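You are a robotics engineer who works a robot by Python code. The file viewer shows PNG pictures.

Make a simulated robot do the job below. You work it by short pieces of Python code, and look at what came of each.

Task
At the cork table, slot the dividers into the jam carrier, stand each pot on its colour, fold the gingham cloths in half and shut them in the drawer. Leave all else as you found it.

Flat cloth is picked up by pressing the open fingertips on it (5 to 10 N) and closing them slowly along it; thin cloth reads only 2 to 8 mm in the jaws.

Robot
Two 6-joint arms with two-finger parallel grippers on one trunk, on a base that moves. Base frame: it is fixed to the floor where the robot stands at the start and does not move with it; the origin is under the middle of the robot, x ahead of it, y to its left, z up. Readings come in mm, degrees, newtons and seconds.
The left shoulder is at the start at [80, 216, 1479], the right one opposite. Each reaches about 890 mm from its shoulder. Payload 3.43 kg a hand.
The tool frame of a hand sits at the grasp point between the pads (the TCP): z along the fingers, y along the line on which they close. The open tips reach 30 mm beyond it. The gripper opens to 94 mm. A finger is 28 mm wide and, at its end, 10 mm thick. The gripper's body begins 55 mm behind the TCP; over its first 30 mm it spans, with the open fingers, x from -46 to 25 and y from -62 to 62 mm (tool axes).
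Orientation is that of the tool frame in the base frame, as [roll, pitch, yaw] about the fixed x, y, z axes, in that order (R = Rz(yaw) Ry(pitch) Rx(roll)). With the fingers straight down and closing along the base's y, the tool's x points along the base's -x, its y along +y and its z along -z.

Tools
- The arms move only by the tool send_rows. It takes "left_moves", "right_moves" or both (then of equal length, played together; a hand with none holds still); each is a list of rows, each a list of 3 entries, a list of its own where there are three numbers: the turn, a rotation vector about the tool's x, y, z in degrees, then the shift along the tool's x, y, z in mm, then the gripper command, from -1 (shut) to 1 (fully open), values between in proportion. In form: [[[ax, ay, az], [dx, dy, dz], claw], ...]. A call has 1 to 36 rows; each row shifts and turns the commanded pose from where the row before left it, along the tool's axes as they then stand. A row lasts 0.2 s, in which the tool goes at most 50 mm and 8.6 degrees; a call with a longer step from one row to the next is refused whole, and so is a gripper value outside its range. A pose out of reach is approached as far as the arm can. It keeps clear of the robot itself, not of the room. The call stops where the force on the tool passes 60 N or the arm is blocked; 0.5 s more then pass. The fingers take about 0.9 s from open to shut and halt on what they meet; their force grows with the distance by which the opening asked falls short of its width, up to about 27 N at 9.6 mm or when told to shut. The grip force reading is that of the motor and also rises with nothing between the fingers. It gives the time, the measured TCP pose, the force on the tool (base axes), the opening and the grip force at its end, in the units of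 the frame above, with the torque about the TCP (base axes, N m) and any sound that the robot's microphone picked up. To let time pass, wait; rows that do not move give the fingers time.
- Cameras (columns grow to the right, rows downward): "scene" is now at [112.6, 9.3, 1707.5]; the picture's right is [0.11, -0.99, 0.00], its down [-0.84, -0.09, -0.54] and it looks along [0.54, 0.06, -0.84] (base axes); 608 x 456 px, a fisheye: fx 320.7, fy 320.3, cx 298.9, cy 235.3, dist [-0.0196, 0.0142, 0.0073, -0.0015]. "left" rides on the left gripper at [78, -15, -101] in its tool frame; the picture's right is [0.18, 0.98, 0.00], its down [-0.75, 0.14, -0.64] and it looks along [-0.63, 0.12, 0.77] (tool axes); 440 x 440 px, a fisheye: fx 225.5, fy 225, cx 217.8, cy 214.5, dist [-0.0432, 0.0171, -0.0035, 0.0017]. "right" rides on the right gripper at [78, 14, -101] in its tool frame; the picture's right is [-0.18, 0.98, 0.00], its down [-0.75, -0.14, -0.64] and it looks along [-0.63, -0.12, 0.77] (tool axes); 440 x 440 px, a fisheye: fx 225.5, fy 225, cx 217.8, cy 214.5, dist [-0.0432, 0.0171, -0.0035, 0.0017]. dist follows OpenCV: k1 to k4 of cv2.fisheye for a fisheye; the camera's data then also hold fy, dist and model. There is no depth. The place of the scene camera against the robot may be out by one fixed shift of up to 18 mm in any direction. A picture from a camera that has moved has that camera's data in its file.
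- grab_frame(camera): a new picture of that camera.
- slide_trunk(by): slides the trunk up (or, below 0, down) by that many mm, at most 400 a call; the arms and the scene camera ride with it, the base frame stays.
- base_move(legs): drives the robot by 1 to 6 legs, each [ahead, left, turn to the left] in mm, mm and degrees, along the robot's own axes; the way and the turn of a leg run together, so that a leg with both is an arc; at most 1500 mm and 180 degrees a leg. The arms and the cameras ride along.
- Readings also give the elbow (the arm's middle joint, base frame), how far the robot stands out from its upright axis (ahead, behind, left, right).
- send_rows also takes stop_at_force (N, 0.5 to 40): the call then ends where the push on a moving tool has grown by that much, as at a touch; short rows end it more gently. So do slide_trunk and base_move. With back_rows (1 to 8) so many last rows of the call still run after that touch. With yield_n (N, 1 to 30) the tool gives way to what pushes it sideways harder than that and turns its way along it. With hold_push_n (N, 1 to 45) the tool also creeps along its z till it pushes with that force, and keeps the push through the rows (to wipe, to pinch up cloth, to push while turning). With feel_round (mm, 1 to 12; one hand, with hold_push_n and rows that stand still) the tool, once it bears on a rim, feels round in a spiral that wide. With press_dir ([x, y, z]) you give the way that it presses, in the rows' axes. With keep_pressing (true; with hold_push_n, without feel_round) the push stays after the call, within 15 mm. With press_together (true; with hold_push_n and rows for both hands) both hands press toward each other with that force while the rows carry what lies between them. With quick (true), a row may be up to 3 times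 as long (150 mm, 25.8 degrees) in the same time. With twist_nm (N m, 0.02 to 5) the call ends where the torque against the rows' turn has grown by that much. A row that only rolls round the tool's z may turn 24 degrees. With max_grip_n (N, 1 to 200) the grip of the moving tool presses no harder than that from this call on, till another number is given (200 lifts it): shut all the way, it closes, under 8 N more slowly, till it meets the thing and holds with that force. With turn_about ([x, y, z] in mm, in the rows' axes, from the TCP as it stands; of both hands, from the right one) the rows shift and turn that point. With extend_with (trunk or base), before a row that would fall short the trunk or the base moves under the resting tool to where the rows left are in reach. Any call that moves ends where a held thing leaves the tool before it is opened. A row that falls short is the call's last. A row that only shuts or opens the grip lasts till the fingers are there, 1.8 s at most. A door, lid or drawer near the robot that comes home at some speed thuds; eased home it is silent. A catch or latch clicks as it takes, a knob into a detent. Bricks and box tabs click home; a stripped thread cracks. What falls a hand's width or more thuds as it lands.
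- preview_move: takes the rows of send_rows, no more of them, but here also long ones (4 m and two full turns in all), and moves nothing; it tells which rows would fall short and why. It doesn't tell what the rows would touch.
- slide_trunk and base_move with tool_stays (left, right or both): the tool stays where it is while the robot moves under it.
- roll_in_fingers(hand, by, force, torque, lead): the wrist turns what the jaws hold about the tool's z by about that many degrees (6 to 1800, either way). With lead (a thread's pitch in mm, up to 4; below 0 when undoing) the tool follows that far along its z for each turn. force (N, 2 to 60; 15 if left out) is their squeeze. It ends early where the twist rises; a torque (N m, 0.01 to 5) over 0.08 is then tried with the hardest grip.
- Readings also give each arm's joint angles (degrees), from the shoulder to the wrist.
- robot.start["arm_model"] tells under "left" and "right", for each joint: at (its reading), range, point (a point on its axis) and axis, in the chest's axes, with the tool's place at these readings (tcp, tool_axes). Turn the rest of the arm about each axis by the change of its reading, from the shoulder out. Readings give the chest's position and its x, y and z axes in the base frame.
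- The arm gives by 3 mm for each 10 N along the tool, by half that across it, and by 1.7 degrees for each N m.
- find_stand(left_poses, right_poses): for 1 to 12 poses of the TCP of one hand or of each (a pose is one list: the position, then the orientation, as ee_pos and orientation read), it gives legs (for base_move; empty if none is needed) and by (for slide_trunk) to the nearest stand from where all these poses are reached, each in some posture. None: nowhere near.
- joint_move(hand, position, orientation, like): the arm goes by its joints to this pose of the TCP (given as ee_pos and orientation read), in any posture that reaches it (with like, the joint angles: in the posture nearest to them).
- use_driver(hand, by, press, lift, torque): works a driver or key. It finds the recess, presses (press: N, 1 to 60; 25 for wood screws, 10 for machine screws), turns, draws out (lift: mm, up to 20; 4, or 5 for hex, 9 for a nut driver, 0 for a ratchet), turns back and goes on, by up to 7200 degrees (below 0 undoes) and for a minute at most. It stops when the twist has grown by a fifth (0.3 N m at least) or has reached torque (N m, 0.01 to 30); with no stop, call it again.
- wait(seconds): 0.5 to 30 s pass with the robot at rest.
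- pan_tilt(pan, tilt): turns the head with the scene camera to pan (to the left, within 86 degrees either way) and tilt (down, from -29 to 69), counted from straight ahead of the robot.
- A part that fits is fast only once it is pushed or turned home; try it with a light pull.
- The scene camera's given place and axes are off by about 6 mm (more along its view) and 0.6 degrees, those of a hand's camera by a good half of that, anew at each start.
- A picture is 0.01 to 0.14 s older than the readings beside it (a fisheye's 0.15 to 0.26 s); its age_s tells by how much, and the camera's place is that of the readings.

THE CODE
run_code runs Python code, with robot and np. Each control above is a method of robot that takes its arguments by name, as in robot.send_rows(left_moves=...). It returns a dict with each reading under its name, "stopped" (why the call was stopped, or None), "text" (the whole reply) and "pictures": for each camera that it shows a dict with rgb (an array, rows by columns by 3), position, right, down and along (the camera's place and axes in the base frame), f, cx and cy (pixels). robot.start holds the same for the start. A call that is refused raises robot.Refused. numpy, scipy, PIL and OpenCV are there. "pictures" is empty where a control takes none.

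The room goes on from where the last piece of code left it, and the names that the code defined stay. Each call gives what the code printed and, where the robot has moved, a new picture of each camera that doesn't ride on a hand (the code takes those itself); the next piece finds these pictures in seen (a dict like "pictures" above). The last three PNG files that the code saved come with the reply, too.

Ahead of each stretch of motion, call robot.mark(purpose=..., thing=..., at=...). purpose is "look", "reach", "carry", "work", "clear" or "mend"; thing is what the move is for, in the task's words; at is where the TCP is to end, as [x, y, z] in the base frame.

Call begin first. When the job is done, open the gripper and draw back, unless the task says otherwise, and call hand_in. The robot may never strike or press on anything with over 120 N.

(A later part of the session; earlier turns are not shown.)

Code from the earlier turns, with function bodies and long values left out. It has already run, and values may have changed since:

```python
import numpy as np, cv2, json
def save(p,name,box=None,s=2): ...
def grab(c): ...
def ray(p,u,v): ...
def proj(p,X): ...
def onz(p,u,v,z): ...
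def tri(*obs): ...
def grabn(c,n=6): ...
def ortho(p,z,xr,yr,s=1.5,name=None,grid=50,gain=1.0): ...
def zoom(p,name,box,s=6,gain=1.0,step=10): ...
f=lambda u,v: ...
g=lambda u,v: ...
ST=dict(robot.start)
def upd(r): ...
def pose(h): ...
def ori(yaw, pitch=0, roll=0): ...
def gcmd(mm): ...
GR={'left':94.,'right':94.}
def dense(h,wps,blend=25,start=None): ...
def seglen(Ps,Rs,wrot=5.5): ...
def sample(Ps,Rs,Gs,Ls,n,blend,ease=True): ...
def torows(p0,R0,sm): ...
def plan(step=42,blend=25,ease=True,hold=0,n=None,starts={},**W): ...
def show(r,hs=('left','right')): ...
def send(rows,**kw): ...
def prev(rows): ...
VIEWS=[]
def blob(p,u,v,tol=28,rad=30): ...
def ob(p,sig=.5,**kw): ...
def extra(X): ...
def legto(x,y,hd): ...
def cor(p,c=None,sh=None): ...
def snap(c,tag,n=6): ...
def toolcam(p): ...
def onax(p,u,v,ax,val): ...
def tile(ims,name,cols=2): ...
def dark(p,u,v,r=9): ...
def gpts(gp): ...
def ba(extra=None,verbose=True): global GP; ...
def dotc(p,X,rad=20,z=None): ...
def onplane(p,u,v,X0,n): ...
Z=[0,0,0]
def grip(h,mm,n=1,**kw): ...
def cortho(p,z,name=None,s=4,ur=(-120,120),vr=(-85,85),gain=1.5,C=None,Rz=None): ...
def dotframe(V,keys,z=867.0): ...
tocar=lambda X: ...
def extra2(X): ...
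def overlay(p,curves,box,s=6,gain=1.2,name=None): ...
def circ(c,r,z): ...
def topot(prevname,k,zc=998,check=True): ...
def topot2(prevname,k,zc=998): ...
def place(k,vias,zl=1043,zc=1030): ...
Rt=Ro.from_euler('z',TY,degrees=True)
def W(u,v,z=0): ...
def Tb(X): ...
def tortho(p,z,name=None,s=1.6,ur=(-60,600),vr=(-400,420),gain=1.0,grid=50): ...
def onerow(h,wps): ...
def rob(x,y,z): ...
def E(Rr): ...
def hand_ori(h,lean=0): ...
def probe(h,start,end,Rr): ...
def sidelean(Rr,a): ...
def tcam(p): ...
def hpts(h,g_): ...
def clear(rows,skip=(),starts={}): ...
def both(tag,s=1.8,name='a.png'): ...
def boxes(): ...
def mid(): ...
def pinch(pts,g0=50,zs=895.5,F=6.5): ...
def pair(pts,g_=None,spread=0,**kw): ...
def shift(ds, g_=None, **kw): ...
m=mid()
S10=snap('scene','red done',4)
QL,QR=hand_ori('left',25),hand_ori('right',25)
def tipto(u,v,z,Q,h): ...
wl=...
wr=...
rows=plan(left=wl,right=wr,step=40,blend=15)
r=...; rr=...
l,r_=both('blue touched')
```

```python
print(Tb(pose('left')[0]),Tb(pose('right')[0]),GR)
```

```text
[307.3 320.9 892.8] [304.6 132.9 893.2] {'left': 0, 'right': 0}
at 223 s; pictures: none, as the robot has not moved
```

```python
l,r_=both('blue0')
s=snap('scene','blue0',3)
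save(zoom(s,None,(0,0,608,456),1.8,1.0,step=1000),'b.png') if False else None
from PIL import Image
Image.fromarray(np.clip(s['rgb'],0,255).astype(np.uint8)).resize((1216,912),Image.LANCZOS).save('b.png')
tortho(s,861.5,'c.png')
print(ST)
```

```text
{'stopped': None, 'text': "time_s: 223.4\nleft_ee_pos: [667.0, 559.0, 892.8]\nleft_orientation: [155.1, -0.1, 98.0]\nleft_wrist_force: [-2.3, -1.3, 5.1]\nleft_mean force: [-2.14, -1.3, 3.24]\nleft_torque: [0.22, -0.06, 0.29]\nleft_finger_gap: 0.0\nleft_gripper_force: 20.5\nleft_joint angles: [-10.7, 44.2, 0.0, 37.9, -5.5, -57.9, -77.2]\nleft_elbow: [274.0, 563.0, 1158.0]\nright_ee_pos: [690.8, 372.5, 893.2]\nright_orientation: [-154.9, 0.0, -81.8]\nright_wrist_force: [1.6, -0.7, 5.3]\nright_mean force: [0.08, -0.31, 3.73]\nright_torque: [0.04, 0.17, 0.04]\nright_finger_gap: 0.0\nright_gripper_force: 21.4\nright_joint angles: [-13.1, 45.2, 0.0, 36.1, -6.4, -57.0, -75.0]\nright_elbow: [318.0, 250.0, 1163.0]\nleft joints allow a turn about the tool's z of: [90.0, -250.0]\nright joints allow a turn about the tool's z of: [240.0, -90.0]\ntrunk travel left (down, up): [-723.0, 117.0]\nrobot x, y, heading: [-56.3, 352.4, 7.9]\nstands out: [760.0, 380.0, 360.0, 370.0]\nchest position: [-56.8, 352.0, 1391.9]\nchest axes: [[0.9907, 0.1358, 0.0014], [-0.1358, 0.9907, 0.0], [-0.0014, -0.0002, 1.0]]\nhead pan, tilt: [0.1, 62.0]", 'time_s': 223.4, 'left_ee_pos': [667.0, 559.0, 892.8], 'left_orientation': [155.1, -0.1, 98.0], 'left_wrist_force': [-2.3, -1.3, 5.1], 'left_torque': [0.22, -0.06, 0.29], 'left_finger_gap': 0.0, 'left_gripper_force': 20.5, 'left_joint angles': [-10.7, 44.2, 0.0, 37.9, -5.5, -57.9, -77.2], 'left_elbow': [274.0, 563.0, 1158.0], 'right_ee_pos': [690.8, 372.5, 893.2], 'right_orientation': [-154.9, 0.0, -81.8], 'right_wrist_force':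 [1.6, -0.7, 5.3], 'right_torque': [0.04, 0.17, 0.04], 'right_finger_gap': 0.0, 'right_gripper_force': 21.4, 'right_joint angles': [-13.1, 45.2, 0.0, 36.1, -6.4, -57.0, -75.0], 'right_elbow': [318.0, 250.0, 1163.0], 'trunk travel left (down, up)': [-723.0, 117.0], 'robot x, y, heading': [-56.3, 352.4, 7.9], 'stands out': [760.0, 380.0, 360.0, 370.0], 'chest position': [-56.8, 352.0, 1391.9], 'chest axes': [[0.9907, 0.1358, 0.0014], [-0.1358, 0.9907, 0.0], [-0.0014, -0.0002, 1.0]], 'head pan, tilt': [0.1, 62.0], 'pictures': {'scene': {'position': array([ 112.6,    9.3, 1707.5]), 'right': array([ 0.1, -1. ,  0. ]), 'down': array([-0.8, -0.1, -0.5]), 'along': array([ 0.5,  0.1, -0.8]), 'f': 320.7, 'cx': 298.9, 'cy': 235.3, 'fy': 320.3, 'dist': array([-0.,  0.,  0., -0.]), 'model': 'fisheye', 'age_s': 0.17, 'rgb': array([[[0, 0, 0],
        [1, 3, 1],
        [1, 0, 0],
        ...,
        [2, 1, 1],
        [2, 1, 1],
        [2, 1, 0]],

       [[0, 0, 0],
        [0, 1, 0],
        [0, 0, 0],
        ...,
        [0, 1, 1],
        [1, 1, 1],
        [0, 0, 0]],

       [[1, 1, 3],
        [1, 1, 2],
        [1, 0, 1],
        ...,
        [0, 0, 0],
        [2, 1, 2],
        [1, 1, 1]],

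       ...,

       [[2, 3, 1],
        [2, 1, 2],
        [1, 0, 1],
        ...,
        [1, 0, 0],
        [1, 0, 0],
        [0, 0, 0]],

       [[1, 3, 1],
        [0, 1, 1],
        [0, 1, 1],
        ...,
        [1, 0, 0],
        [0, 0, 0],
        [0, 0, 1]],

       [[1, 0, 0],
        [1, 1, 1],
        [2, 1, 1],
        ...,
        [1, 1, 2],
        [0, 0, 0],
        [2, 2, 4]]], shape=(456, 608, 3), dtype=uint8)}, 'right': {'position': array([ 372.2, -211.8, 1086.4]), 'right': array([0.2, 1. , 0. ]), 'down': array([ 0.8, -0.1,  0.6]), 'along': array([ 0.6, -0.1, -0.8]), 'f': 225.5, 'cx': 217.8, 'cy': 214.5, 'fy': 225.0, 'dist': array([-0.,  0., -0.,  0.]), 'model': 'fisheye', 'age_s': 0.21, 'rgb': array([[[0, 0, 0],
        [0, 0, 0],
        [0, 0, 1],
        ...,
        [0, 0, 0],
        [0, 0, 0],
        [0, 0, 0]],

       [[0, 1, 0],
        [0, 1, 0],
        [0, 0, 0],
        ...,
        [1, 1, 1],
        [1, 1, 1],
        [1, 0, 1]],

       [[0, 0, 0],
        [0, 0, 0],
        [0, 0, 0],
        ...,
        [1, 2, 2],
        [2, 2, 2],
        [1, 0, 0]],

       ...,

       [[0, 0, 0],
        [0, 0, 0],
        [0, 0, 0],
        ...,
        [0, 0, 0],
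        [0, 0, 0],
        [2, 0, 0]],

       [[1, 0, 0],
        [0, 0, 0],
        [0, 0, 0],
        ...,
        [0, 0, 0],
        [0, 0, 0],
        [0, 0, 0]],

       [[0, 0, 0],
        [0, 0, 0],
        [0, 0, 1],
        ...,
        [0, 0, 0],
        [0, 1, 2],
        [1, 1, 2]]], shape=(440, 440, 3), dtype=uint8)}, 'left': {'position': array([ 519.5,  210.5, 1169.6]), 'right': array([-0.2,  1. ,  0. ]), 'down': array([0.8, 0.1, 0.6]), 'along': array([ 0.6,  0.1, -0.8]), 'f': 225.5, 'cx': 217.8, 'cy': 214.5, 'fy': 225.0, 'dist': array([-0.,  0., -0.,  0.]), 'model': 'fisheye', 'age_s': 0.163, 'rgb': array([[[0, 0, 0],
        [0, 0, 0],
        [0, 0, 0],
        ...,
        [1, 0, 0],
        [0, 0, 0],
        [0, 0, 0]],

       [[1, 0, 0],
        [0, 0, 0],
        [0, 0, 0],
        ...,
        [1, 2, 1],
        [0, 0, 0],
        [0, 0, 0]],

       [[0, 0, 0],
        [0, 0, 0],
        [0, 0, 1],
        ...,
        [1, 1, 1],
        [0, 0, 0],
        [0, 0, 0]],

       ...,

       [[0, 0, 0],
        [0, 0, 0],
        [1, 0, 1],
        ...,
        [0, 0, 0],
        [1, 0, 0],
        [2, 0, 1]],

       [[1, 0, 0],
        [0, 0, 0],
        [0, 0, 0],
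        ...,
        [1, 2, 2],
        [1, 2, 2],
        [1, 1, 1]],

       [[1, 0, 0],
        [2, 1, 1],
        [2, 2, 1],
        ...,
        [0, 0, 0],
        [0, 0, 0],
        [0, 0, 0]]], shape=(440, 440, 3), dtype=uint8)}}, 'arm_model': {'left': {'at': [0.86, 29.69, 0.0, 83.8, -0.02, -113.47, -0.86], 'range': [[-107.0, 107.0], [-66.0, 124.0], [0.0, 0.0], [2.0, 147.0], [-164.0, 164.0], [-115.0, 115.0], [-172.0, 172.0]], 'point': [[79.6, 215.6, 102.1], [79.6, 215.6, 0.2], [133.5, 216.4, -94.2], [291.3, 218.8, -296.3], [399.3, 220.4, -289.7], [597.3, 223.4, -203.5], [597.3, 223.4, -273.5]], 'axis': [[-0.0002, 0.0, 1.0], [0.015, -0.9999, 0.0], [0.0, 0.0, 0.0], [0.015, -0.9999, 0.0], [-0.9169, -0.0138, -0.3988], [0.0151, -0.9999, -0.0003], [-0.0005, -0.0003, 1.0]], 'slides': [False, False, False, False, False, False, False], 'tcp': [597.4, 223.5, -408.5], 'tool_axes': [[-1.0, -0.0002, -0.0005], [-0.0002, 1.0, 0.0003], [0.0005, 0.0003, -1.0]]}, 'right': {'at': [1.58, 3.3, 0.0, 106.43, -0.02, -109.57, -1.62], 'range': [[-107.0, 107.0], [-66.0, 124.0], [0.0, 0.0], [2.0, 147.0], [-164.0, 164.0], [-115.0, 115.0], [-172.0, 172.0]], 'point': [[79.6, -215.6, 102.1], [79.6, -215.6, 0.2], [85.9, -215.8, -108.3], [137.5, -217.2, -359.5], [245.6, -220.2, -360.0], [448.8, -225.8, -287.0], [449.0, -225.8, -357.0]], 'axis': [[0.0002, 0.0, -1.0], [-0.0275, -0.9996, 0.0], [0.0, 0.0, 0.0], [-0.0275, -0.9996, 0.0], [0.9408, -0.0259, 0.3378], [-0.0276, -0.9996, 0.0003], [0.003, -0.0004, -1.0]], 'slides': [False, False, False, False, False, False, False], 'tcp': [449.4, -225.9, -492.0], 'tool_axes': [[-1.0, -0.0007, -0.003], [-0.0007, 1.0, -0.0004], [0.003, -0.0004, -1.0]]}}, "right joints allow a turn about the tool's z of": [240.0, -90.0], 'left_mean force': [-2.14, -1.3, 3.24], 'right_mean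 force': [0.08, -0.31, 3.73], 'stopped in row 14 (right hand)': "the force on the tool changed by as much as was asked; the commanded pose now lies on the row's line, as far along as the tool got", 'stopped in row 4 (right hand)': "the force on the tool changed by as much as was asked; the commanded pose now lies on the row's line, as far along as the tool got", "left joints allow a turn about the tool's z of": [90.0, -250.0]}
at 223 s; pictures: a.png, b.png, c.png
```

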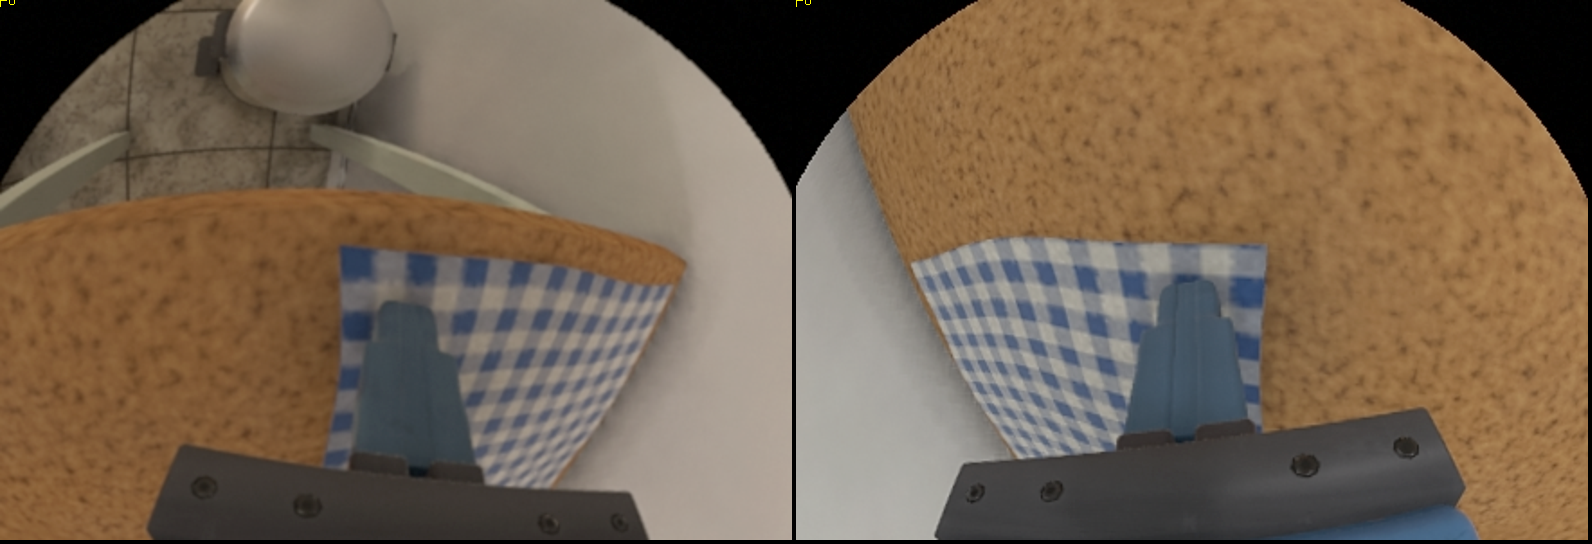

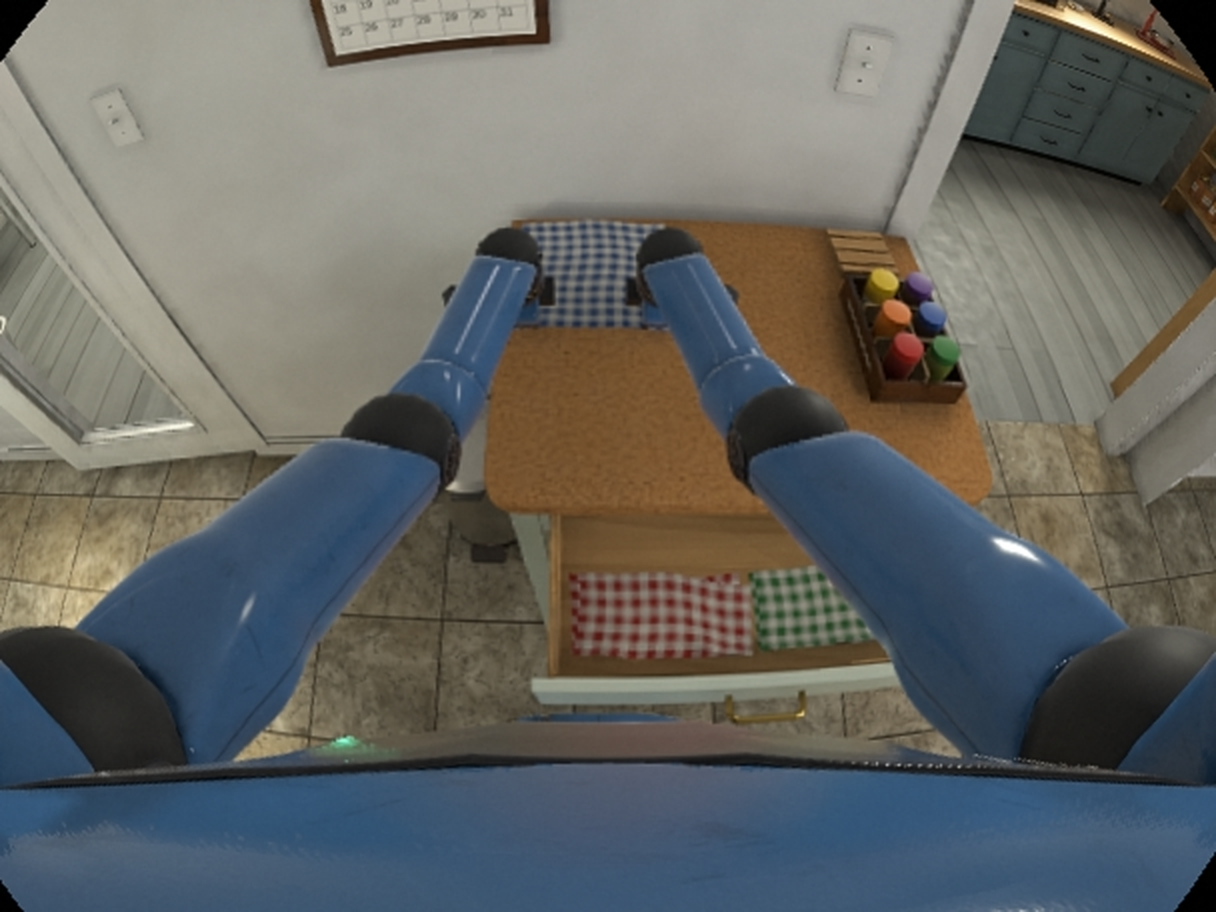

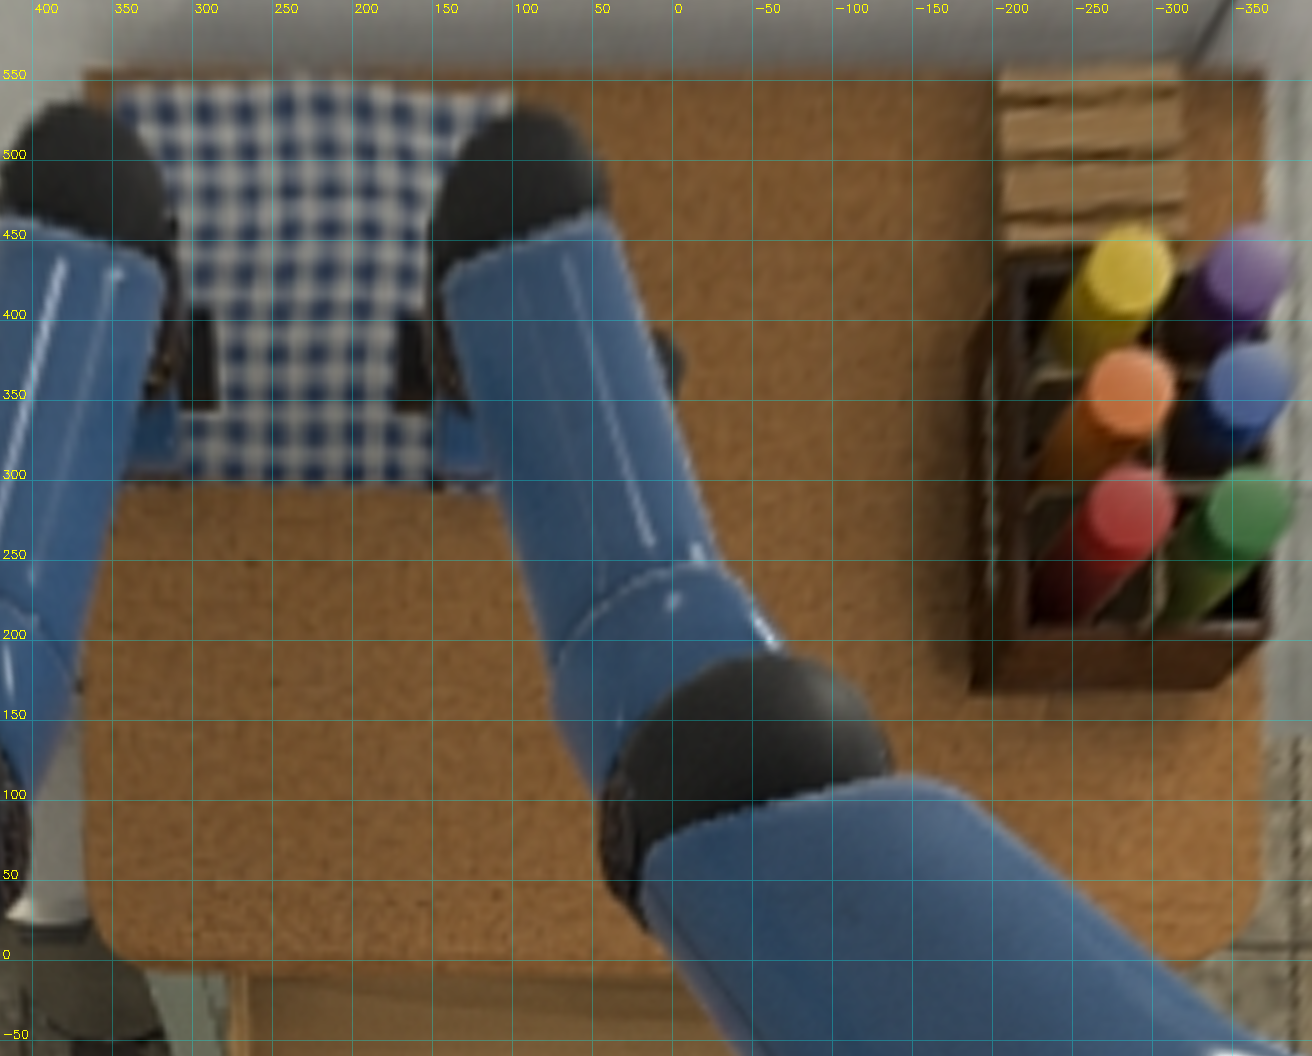

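```python
m=mid()
robot.mark(purpose='carry',thing='blue gingham cloth',at=[float(x) for x in W(m[0]-203,m[1]-15,m[2])])
rows=shift([(-60,-4.4,-0.5)],0,step=15,ease=False)
r=send(rows)
print(Tb(pose('left')[0]),Tb(pose('right')[0]))
l,r_=both('blue1')
```

```text
left pos [609.9, 546.2, 892.7] ori [154.7, 0.0, 98.0] F [1.4, -1.0, 6.4] T [0.17, -0.14, 0.18] gap 0.0 gf 21.2 q [-12.4, 29.6, 0.0, 63.9, -5.8, -68.9, -76.4]
right pos [633.3, 359.0, 893.1] ori [-154.8, 0.0, -81.8] F [2.0, -0.2, 5.3] T [-0.06, 0.21, 0.13] gap 0.0 gf 20.7 q [-13.9, 29.9, 0.0, 63.5, -6.1, -69.0, -75.5]
t 224.8 stopped None chest [-55.8, 352.1, 1391.8] base [-56.3, 352.4, 7.9] []
  >> left joints allow a turn about the tool's z of: [90.0, -240.0] | right joints allow a turn about the tool's z of: [240.0, -90.0]
[248.9 316.3 892.7] [245.7 127.6 893.1]
at 225 s; pictures: scene, a.png
```

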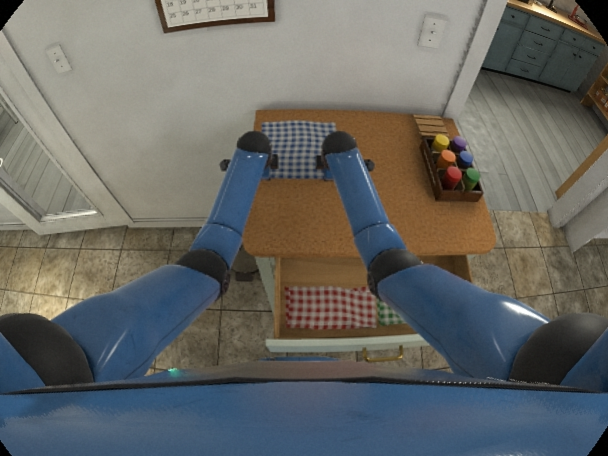

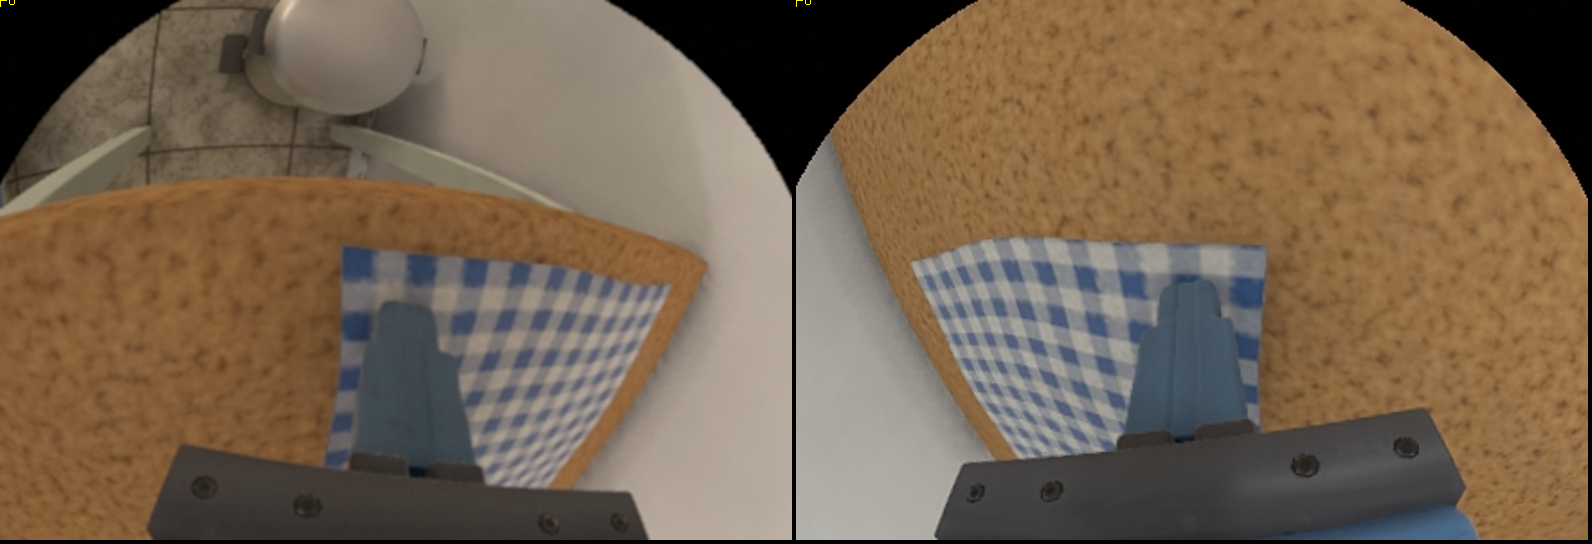

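```python
rows=shift([(-145,-10.6,0)],0,step=18,ease=False)
r=send(rows)
print(Tb(pose('left')[0]),Tb(pose('right')[0]))
l,r_=both('blue2')
s=snap('scene','blue2',3)
tortho(s,861.5,'c.png',s=2.2,ur=(0,420),vr=(0,420))
tile([tortho(l,861.5,None,s=2.0,ur=(40,400),vr=(40,400),gain=1.3),tortho(r_,861.5,None,s=2.0,ur=(40,400),vr=(40,400),gain=1.3)],'b.png')
```

```text
left pos [466.4, 514.2, 892.9] ori [154.9, 0.0, 98.0] F [2.4, -0.6, 2.2] T [0.1, 0.11, 0.14] gap 0.0 gf 20.9 q [-18.8, 6.2, 0.0, 98.1, -8.1, -80.6, -71.4]
right pos [490.5, 327.6, 893.1] ori [-154.8, 0.0, -81.8] F [1.4, 0.7, 3.7] T [-0.04, -0.1, -0.1] gap 0.0 gf 21.5 q [-17.5, 5.5, 0.0, 99.0, -7.3, -80.5, -73.2]
t 227.0 stopped None chest [-55.8, 352.1, 1391.8] base [-56.3, 352.4, 7.9] []
  >> left joints allow a turn about the tool's z of: [100.0, -240.0] | right joints allow a turn about the tool's z of: [240.0, -90.0]
[102.4 304.8 892.9] [ 99.9 116.7 893.1]
at 227 s; pictures: scene, a.png, c.png, b.png
```

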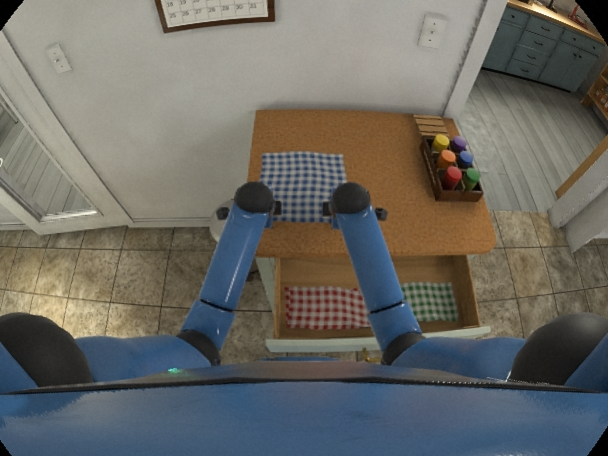

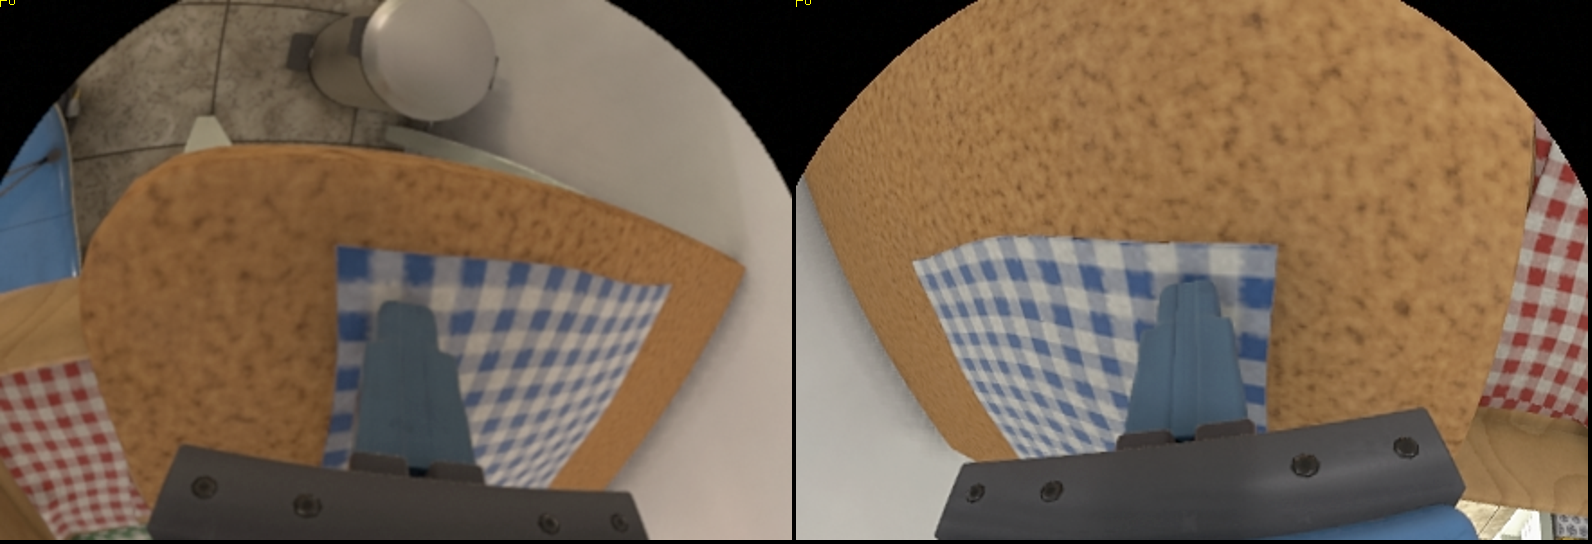

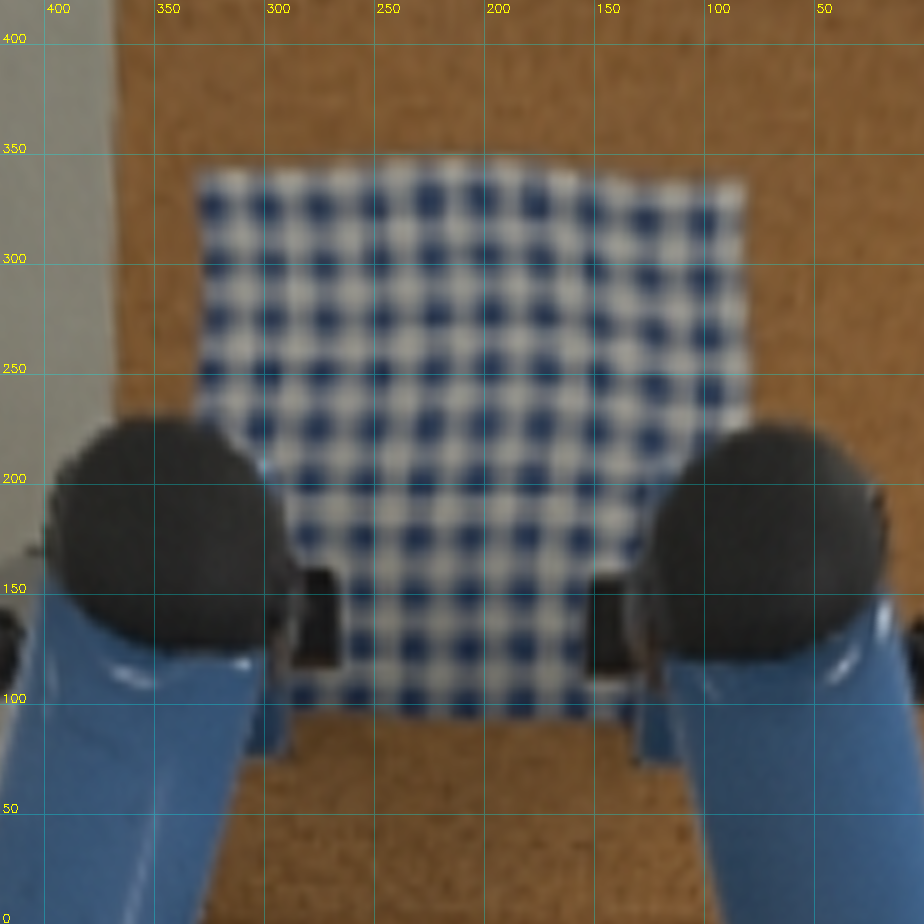

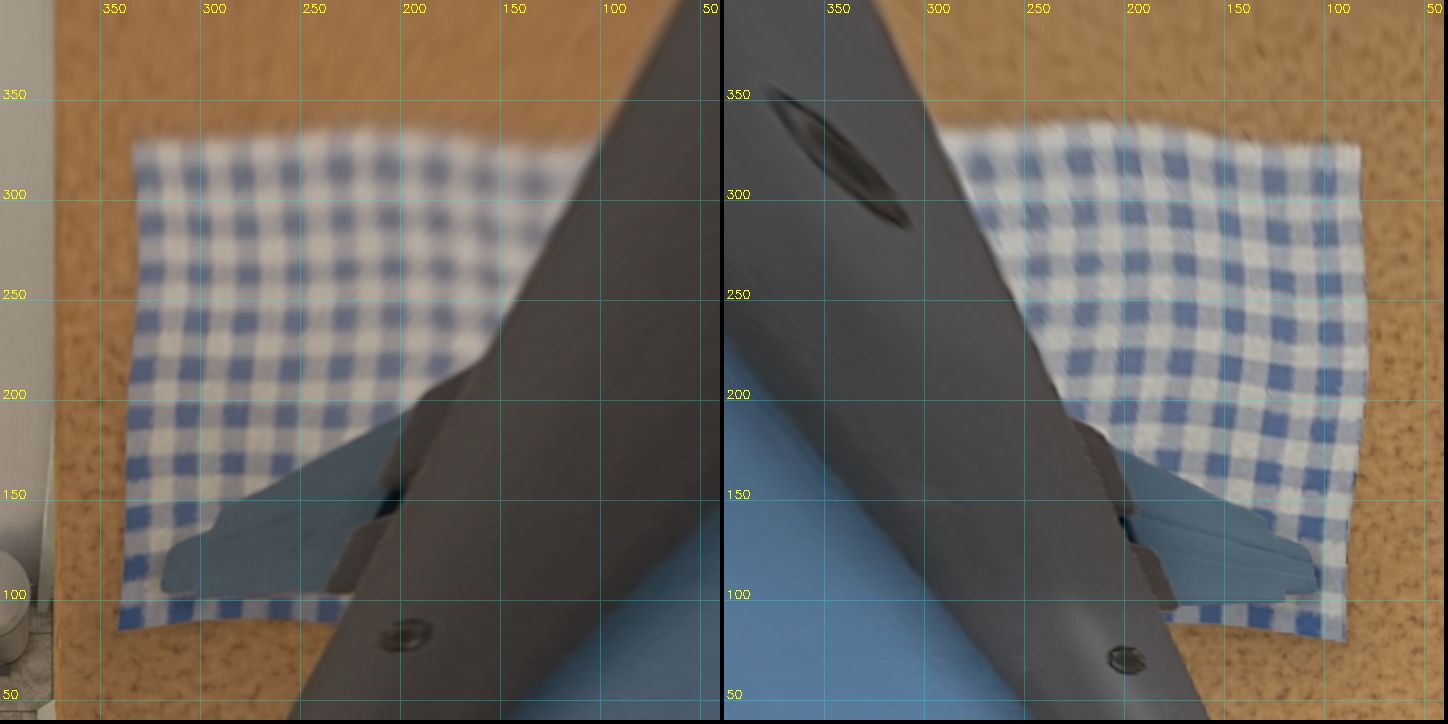

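```python
pl,pr=Tb(pose('left')[0]),Tb(pose('right')[0])
robot.mark(purpose='reach',thing='blue gingham cloth',at=[float(x) for x in W(206,208,892)])
rows=plan(left=[(W(pl[0],pl[1],915),pose('left')[1],0),(W(175,306,922),hand_ori('left',4),45),(W(208.5,306,912),hand_ori('left'),50)],
          right=[(W(pr[0],pr[1],915),pose('right')[1],0),(W(172,111,922),hand_ori('right',4),45),(W(204.5,110,912),hand_ori('right'),50)],step=30,blend=12)
clear(rows)
print(len(rows['left_moves']))
print(prev(rows))
r=send(rows)
print(Tb(pose('left')[0]),Tb(pose('right')[0]))
l,r_=both('blue3')
tile([tortho(l,861.5,None,s=2.4,ur=(60,360),vr=(200,380),gain=1.3,grid=20),tortho(r_,861.5,None,s=2.4,ur=(60,360),vr=(40,220),gain=1.3,grid=20)],'b.png')
```

```text
left {'top': (3.4, 1)}
right {'top': (3.6, 1)}
8
every row is in reach
None
left pos [571.4, 531.1, 910.5] ori [-179.7, -0.2, 98.2] F [-0.7, -0.7, -1.0] T [-0.07, 0.08, 0.17] gap 49.1 gf 0.0 q [-12.4, 39.9, 0.0, 52.7, -0.1, -93.0, -77.3]
right pos [595.1, 336.5, 911.2] ori [179.7, -0.2, -81.7] F [0.8, -0.3, 1.8] T [-0.05, 0.06, 0.12] gap 48.9 gf 0.0 q [-11.3, 38.7, 0.0, 55.1, -0.1, -94.2, -79.2]
t 229.1 stopped None chest [-55.5, 352.1, 1391.8] base [-56.3, 352.4, 7.9] []
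  >> left joints allow a turn about the tool's z of: [90.0, -250.0] | right joints allow a turn about the tool's z of: [250.0, -90.0]
[208.7 306.8 910.5] [204.7 110.8 911.2]
at 229 s; pictures: scene, a.png, b.png
```

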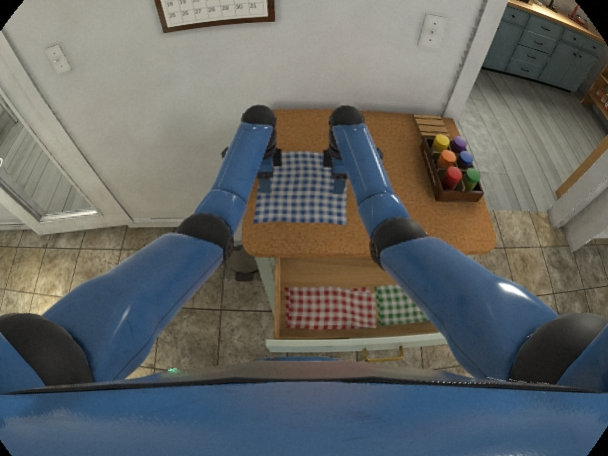

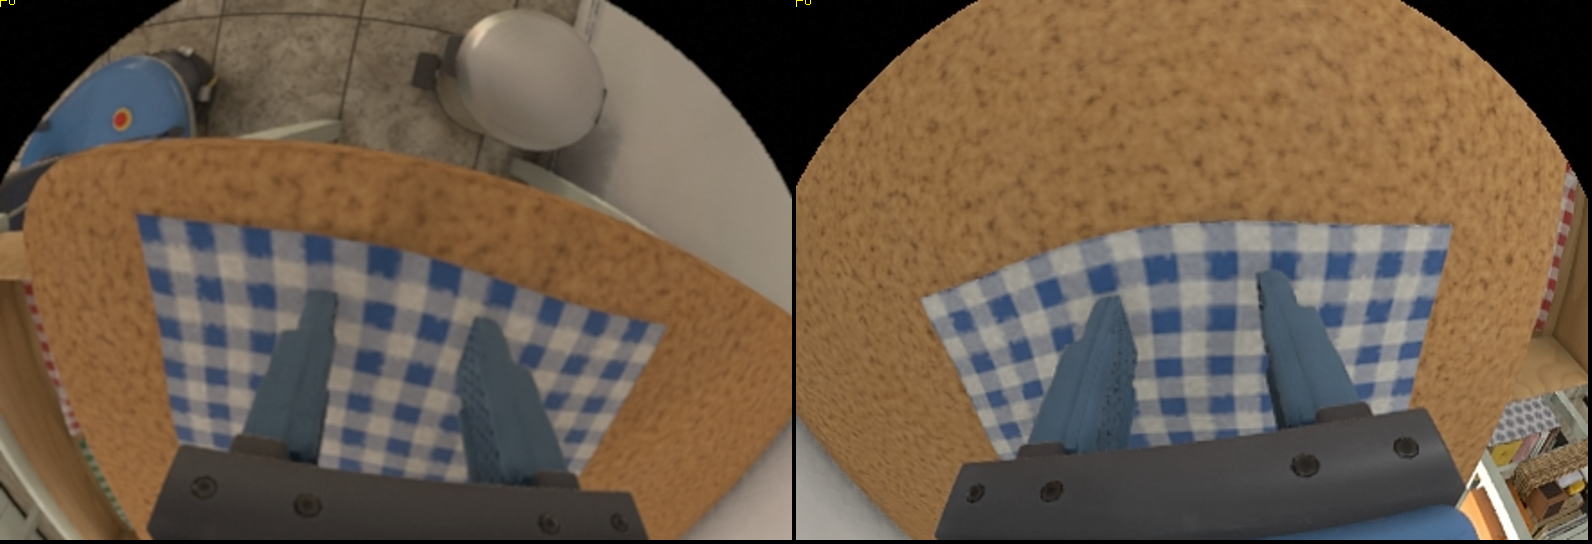

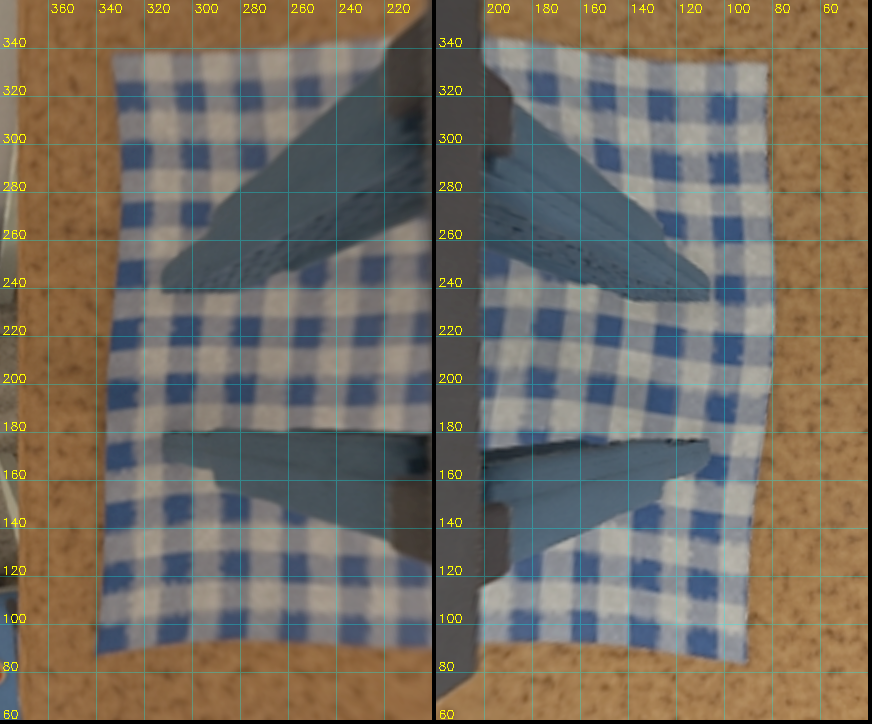

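```python
for i,p in enumerate(VIEWS[-40:]): print(len(VIEWS)-40+i,p['tag'],p['cam'],np.round(Tb(p['position'])))
s=snap('scene','blue3',6)
tortho(s,732,'c.png',s=2.4,ur=(-240,40),vr=(-300,300),gain=1.3)
```

```text
70 red lowered right [ -64.   -1. 1005.]
71 red laid left [-162.  291.  868.]
72 red laid right [-165.   -1.  884.]
73 red released left [-162.  290.  869.]
74 red released right [-166.   -1.  885.]
75 red left behind left [-148.  291.  943.]
76 red left behind right [-150.  -25.  944.]
77 red laid scene [-331.  217. 1614.]
78 before slide right [-85. -44. 864.]
79 after slide right [-112.  -44.  858.]
80 after slide left [-148.  291.  943.]
81 red regrasp open left [-160.  310.  867.]
82 red regrasp open right [-163.  -50.  867.]
83 red regrasped left [-161.  310.  861.]
84 red regrasped right [-164.  -50.  861.]
85 red regrasped scene [-332.  218. 1614.]
86 red rehung left [-160.  311.  865.]
87 red rehung right [-163.  -50.  866.]
88 red rehung scene [-331.  218. 1614.]
89 red rehung left [-84. 310. 992.]
90 red rehung right [-87. -50. 993.]
91 red rehung scene [-331.  217. 1614.]
92 red relaid left [-164.  310.  868.]
93 red relaid right [-167.  -50.  869.]
94 red relaid scene [-331.  217. 1614.]
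95 red done left [-144.  310.  953.]
96 red done right [-147.  -50.  954.]
97 red done scene [-331.  218. 1614.]
98 blue touched left [251. 400. 978.]
99 blue touched right [249.  55. 978.]
100 blue0 left [251. 400. 978.]
101 blue0 right [249.  55. 978.]
102 blue0 scene [-333.  218. 1614.]
103 blue1 left [192. 395. 977.]
104 blue1 right [190.  50. 978.]
105 blue2 left [ 46. 384. 977.]
106 blue2 right [ 44.  39. 978.]
107 blue2 scene [-332.  217. 1614.]
108 blue3 left [ 194.  386. 1011.]
109 blue3 right [ 191.   33. 1012.]
at 229 s; pictures: c.png
```

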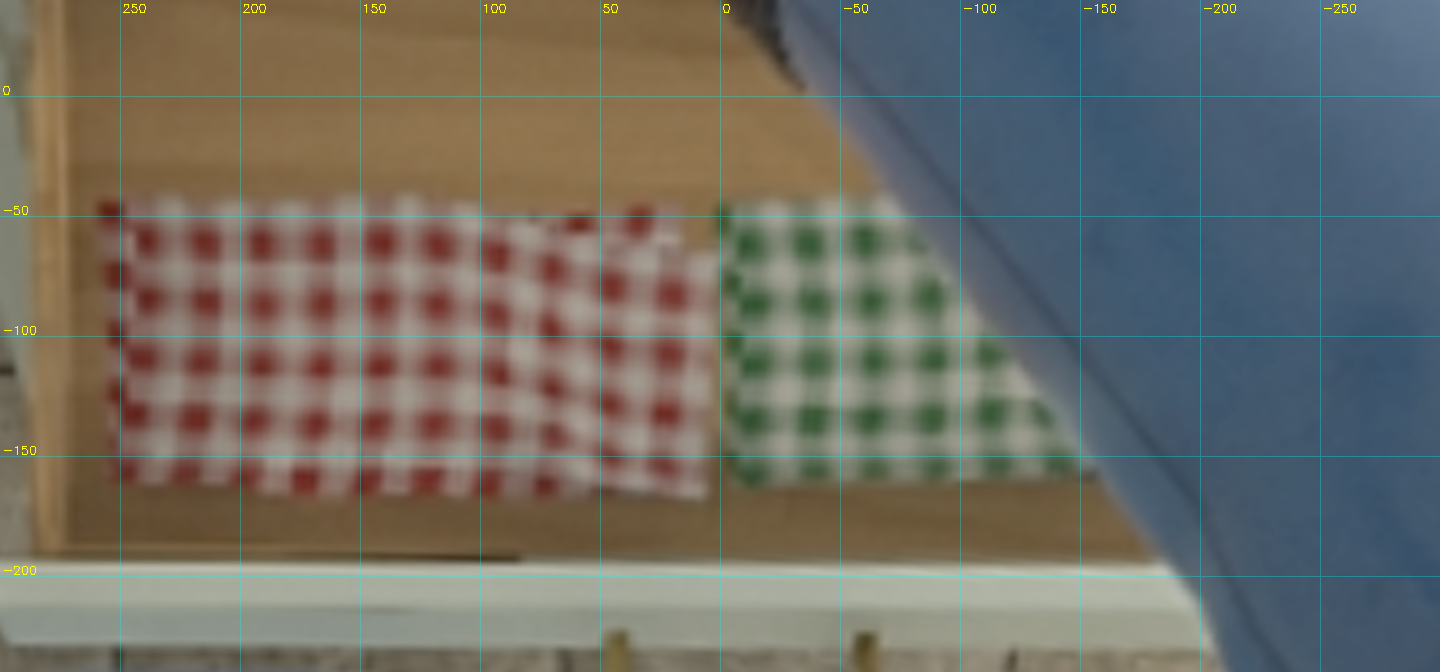

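```python
def pinch(pts,g0=50,zs=895.5,F=6.5,st=6.0):
    rows=plan(left=[(W(*pts['left'],zs),hand_ori('left'),g0)],right=[(W(*pts['right'],zs),hand_ori('right'),g0)],step=9,ease=False)
    r=send(rows)
    seq=[g0]*4+list(np.arange(g0-st,13,-st))+[0,0]
    rr=[[Z,Z,gcmd(x)] for x in seq]
    return send({'left_moves':rr,'right_moves':rr},hold_push_n=F)
robot.mark(purpose='reach',thing='blue gingham cloth',at=[float(x) for x in W(212,208,892)])
r=pinch(dict(left=(214.2,307.5),right=(210.2,108.5)))
print(Tb(pose('left')[0]),Tb(pose('right')[0]))
l,r_=both('blue pinched')
```

```text
left pos [577.2, 532.5, 894.2] ori [-180.0, 0.3, 98.1] F [-0.8, -0.5, -0.6] T [0.12, -0.04, 0.21] gap 49.1 gf 0.0 q [-12.1, 41.2, 0.0, 47.4, 0.3, -88.6, -77.6]
right pos [601.0, 335.4, 895.5] ori [179.7, -0.2, -81.7] F [-0.4, -0.8, 1.2] T [0.01, -0.16, 0.11] gap 48.9 gf 0.0 q [-11.0, 40.1, 0.0, 49.8, -0.1, -90.2, -79.5]
t 230.0 stopped None chest [-54.7, 352.3, 1391.8] base [-56.3, 352.4, 7.9] []
  >> left joints allow a turn about the tool's z of: [90.0, -250.0] | right joints allow a turn about the tool's z of: [250.0, -90.0]
left pos [577.7, 532.2, 891.7] ori [179.6, 0.1, 98.4] F [-1.0, -2.0, 8.4] T [0.08, 0.01, 0.1] gap 2.5 gf 26.5 q [-12.1, 41.6, 0.0, 46.2, 0.1, -87.4, -77.3]
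right pos [600.4, 335.7, 891.8] ori [-179.7, -0.1, -81.9] F [0.4, -0.6, 5.1] T [-0.16, -0.09, 0.11] gap 2.5 gf 26.9 q [-11.0, 39.9, 0.0, 49.3, -0.1, -89.0, -79.3]
t 234.3 stopped None chest [-56.5, 351.9, 1391.8] base [-56.3, 352.4, 7.9] []
  >> left joints allow a turn about the tool's z of: [90.0, -250.0] | right joints allow a turn about the tool's z of: [250.0, -90.0]
[215.1 307.  891.7] [209.9 109.2 891.8]
at 234 s; pictures: scene, a.png
```

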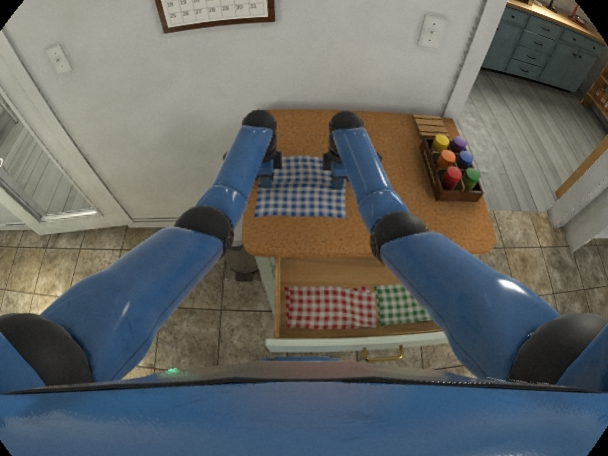

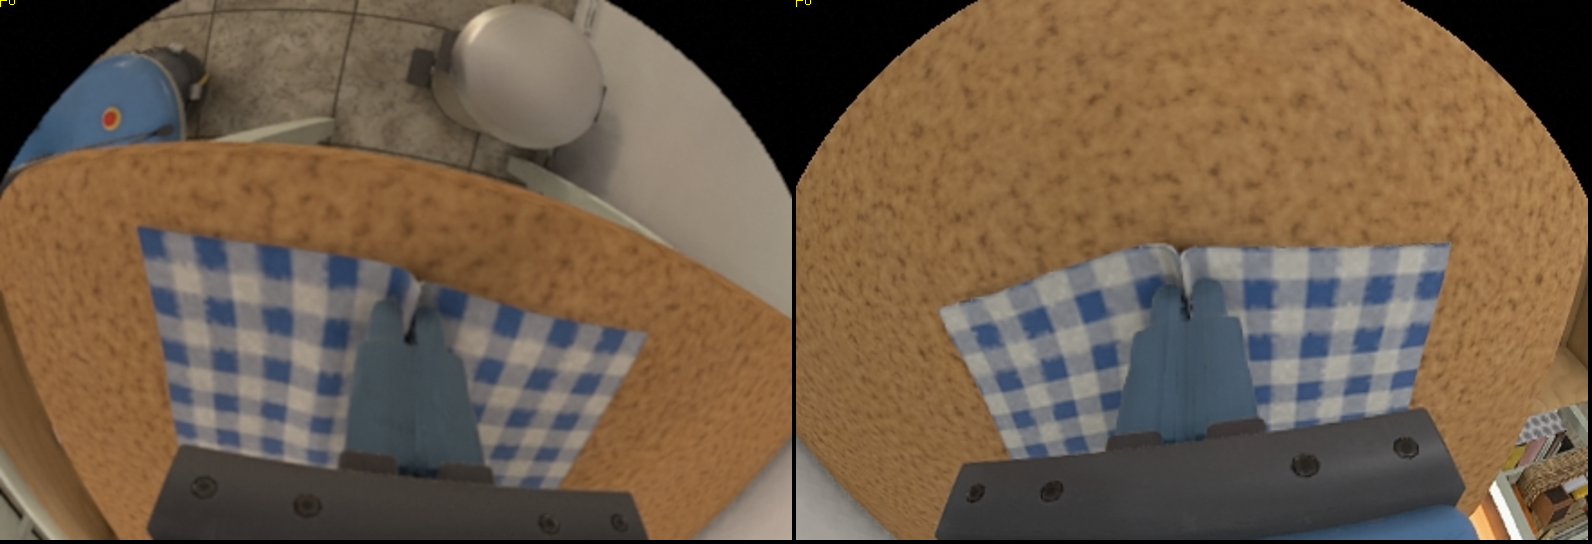

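```python
tile([tortho(l,861.5,None,s=2.4,ur=(60,360),vr=(200,380),gain=1.3,grid=20),tortho(r_,861.5,None,s=2.4,ur=(60,360),vr=(40,220),gain=1.3,grid=20)],'b.png')
robot.mark(purpose='work',thing='blue gingham cloth',at=[float(x) for x in W(212,208,1015)])
rr=[[Z,[0,0,-d],-1] for d in(3,4,6)]
r=send({'left_moves':rr,'right_moves':rr})
r=upd(robot.slide_trunk(by=110));show(r,['left','right'])
print(Tb(pose('left')[0]),Tb(pose('right')[0]))
l,r_=both('blue hung')
s=snap('scene','blue hung',3)
Image.fromarray(np.clip(s['rgb'],0,255).astype(np.uint8)).crop((200,90,420,260)).resize((1100,850),Image.LANCZOS).save('c.png')
```

```text
left pos [576.2, 532.5, 899.6] ori [-180.0, 0.2, 98.4] F [-0.3, -0.9, -0.6] T [0.07, -0.06, 0.17] gap 2.5 gf 26.7 q [-12.1, 40.9, 0.0, 49.0, 0.2, -89.8, -77.3]
right pos [600.1, 335.3, 901.1] ori [-179.8, 0.1, -81.9] F [0.5, -0.1, 0.8] T [-0.01, 0.02, 0.1] gap 2.5 gf 27.1 q [-11.0, 39.3, 0.0, 52.1, 0.0, -91.3, -79.4]
t 235.3 stopped None chest [-55.1, 352.3, 1391.7] base [-56.3, 352.4, 7.9] []
  >> left joints allow a turn about the tool's z of: [90.0, -250.0] | right joints allow a turn about the tool's z of: [250.0, -90.0]
left pos [577.3, 532.3, 1008.5] ori [-180.0, 0.2, 98.4] F [-1.2, -1.6, -1.0] T [0.13, -0.13, 0.14] gap 2.5 gf 27.2 q [-12.1, 41.0, 0.0, 48.7, 0.2, -89.6, -77.3]
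right pos [601.5, 335.8, 1010.4] ori [-179.9, 0.0, -81.9] F [-0.9, -0.5, 0.2] T [-0.01, -0.21, 0.18] gap 2.5 gf 26.6 q [-11.0, 39.5, 0.0, 51.7, 0.0, -91.1, -79.4]
t 237.2 stopped None chest [-54.0, 352.4, 1501.9] base [-56.3, 352.4, 7.9] []
[ 214.7  307.1 1008.5] [ 211.   109.2 1010.4]
at 238 s; pictures: scene, b.png, a.png, c.png
```

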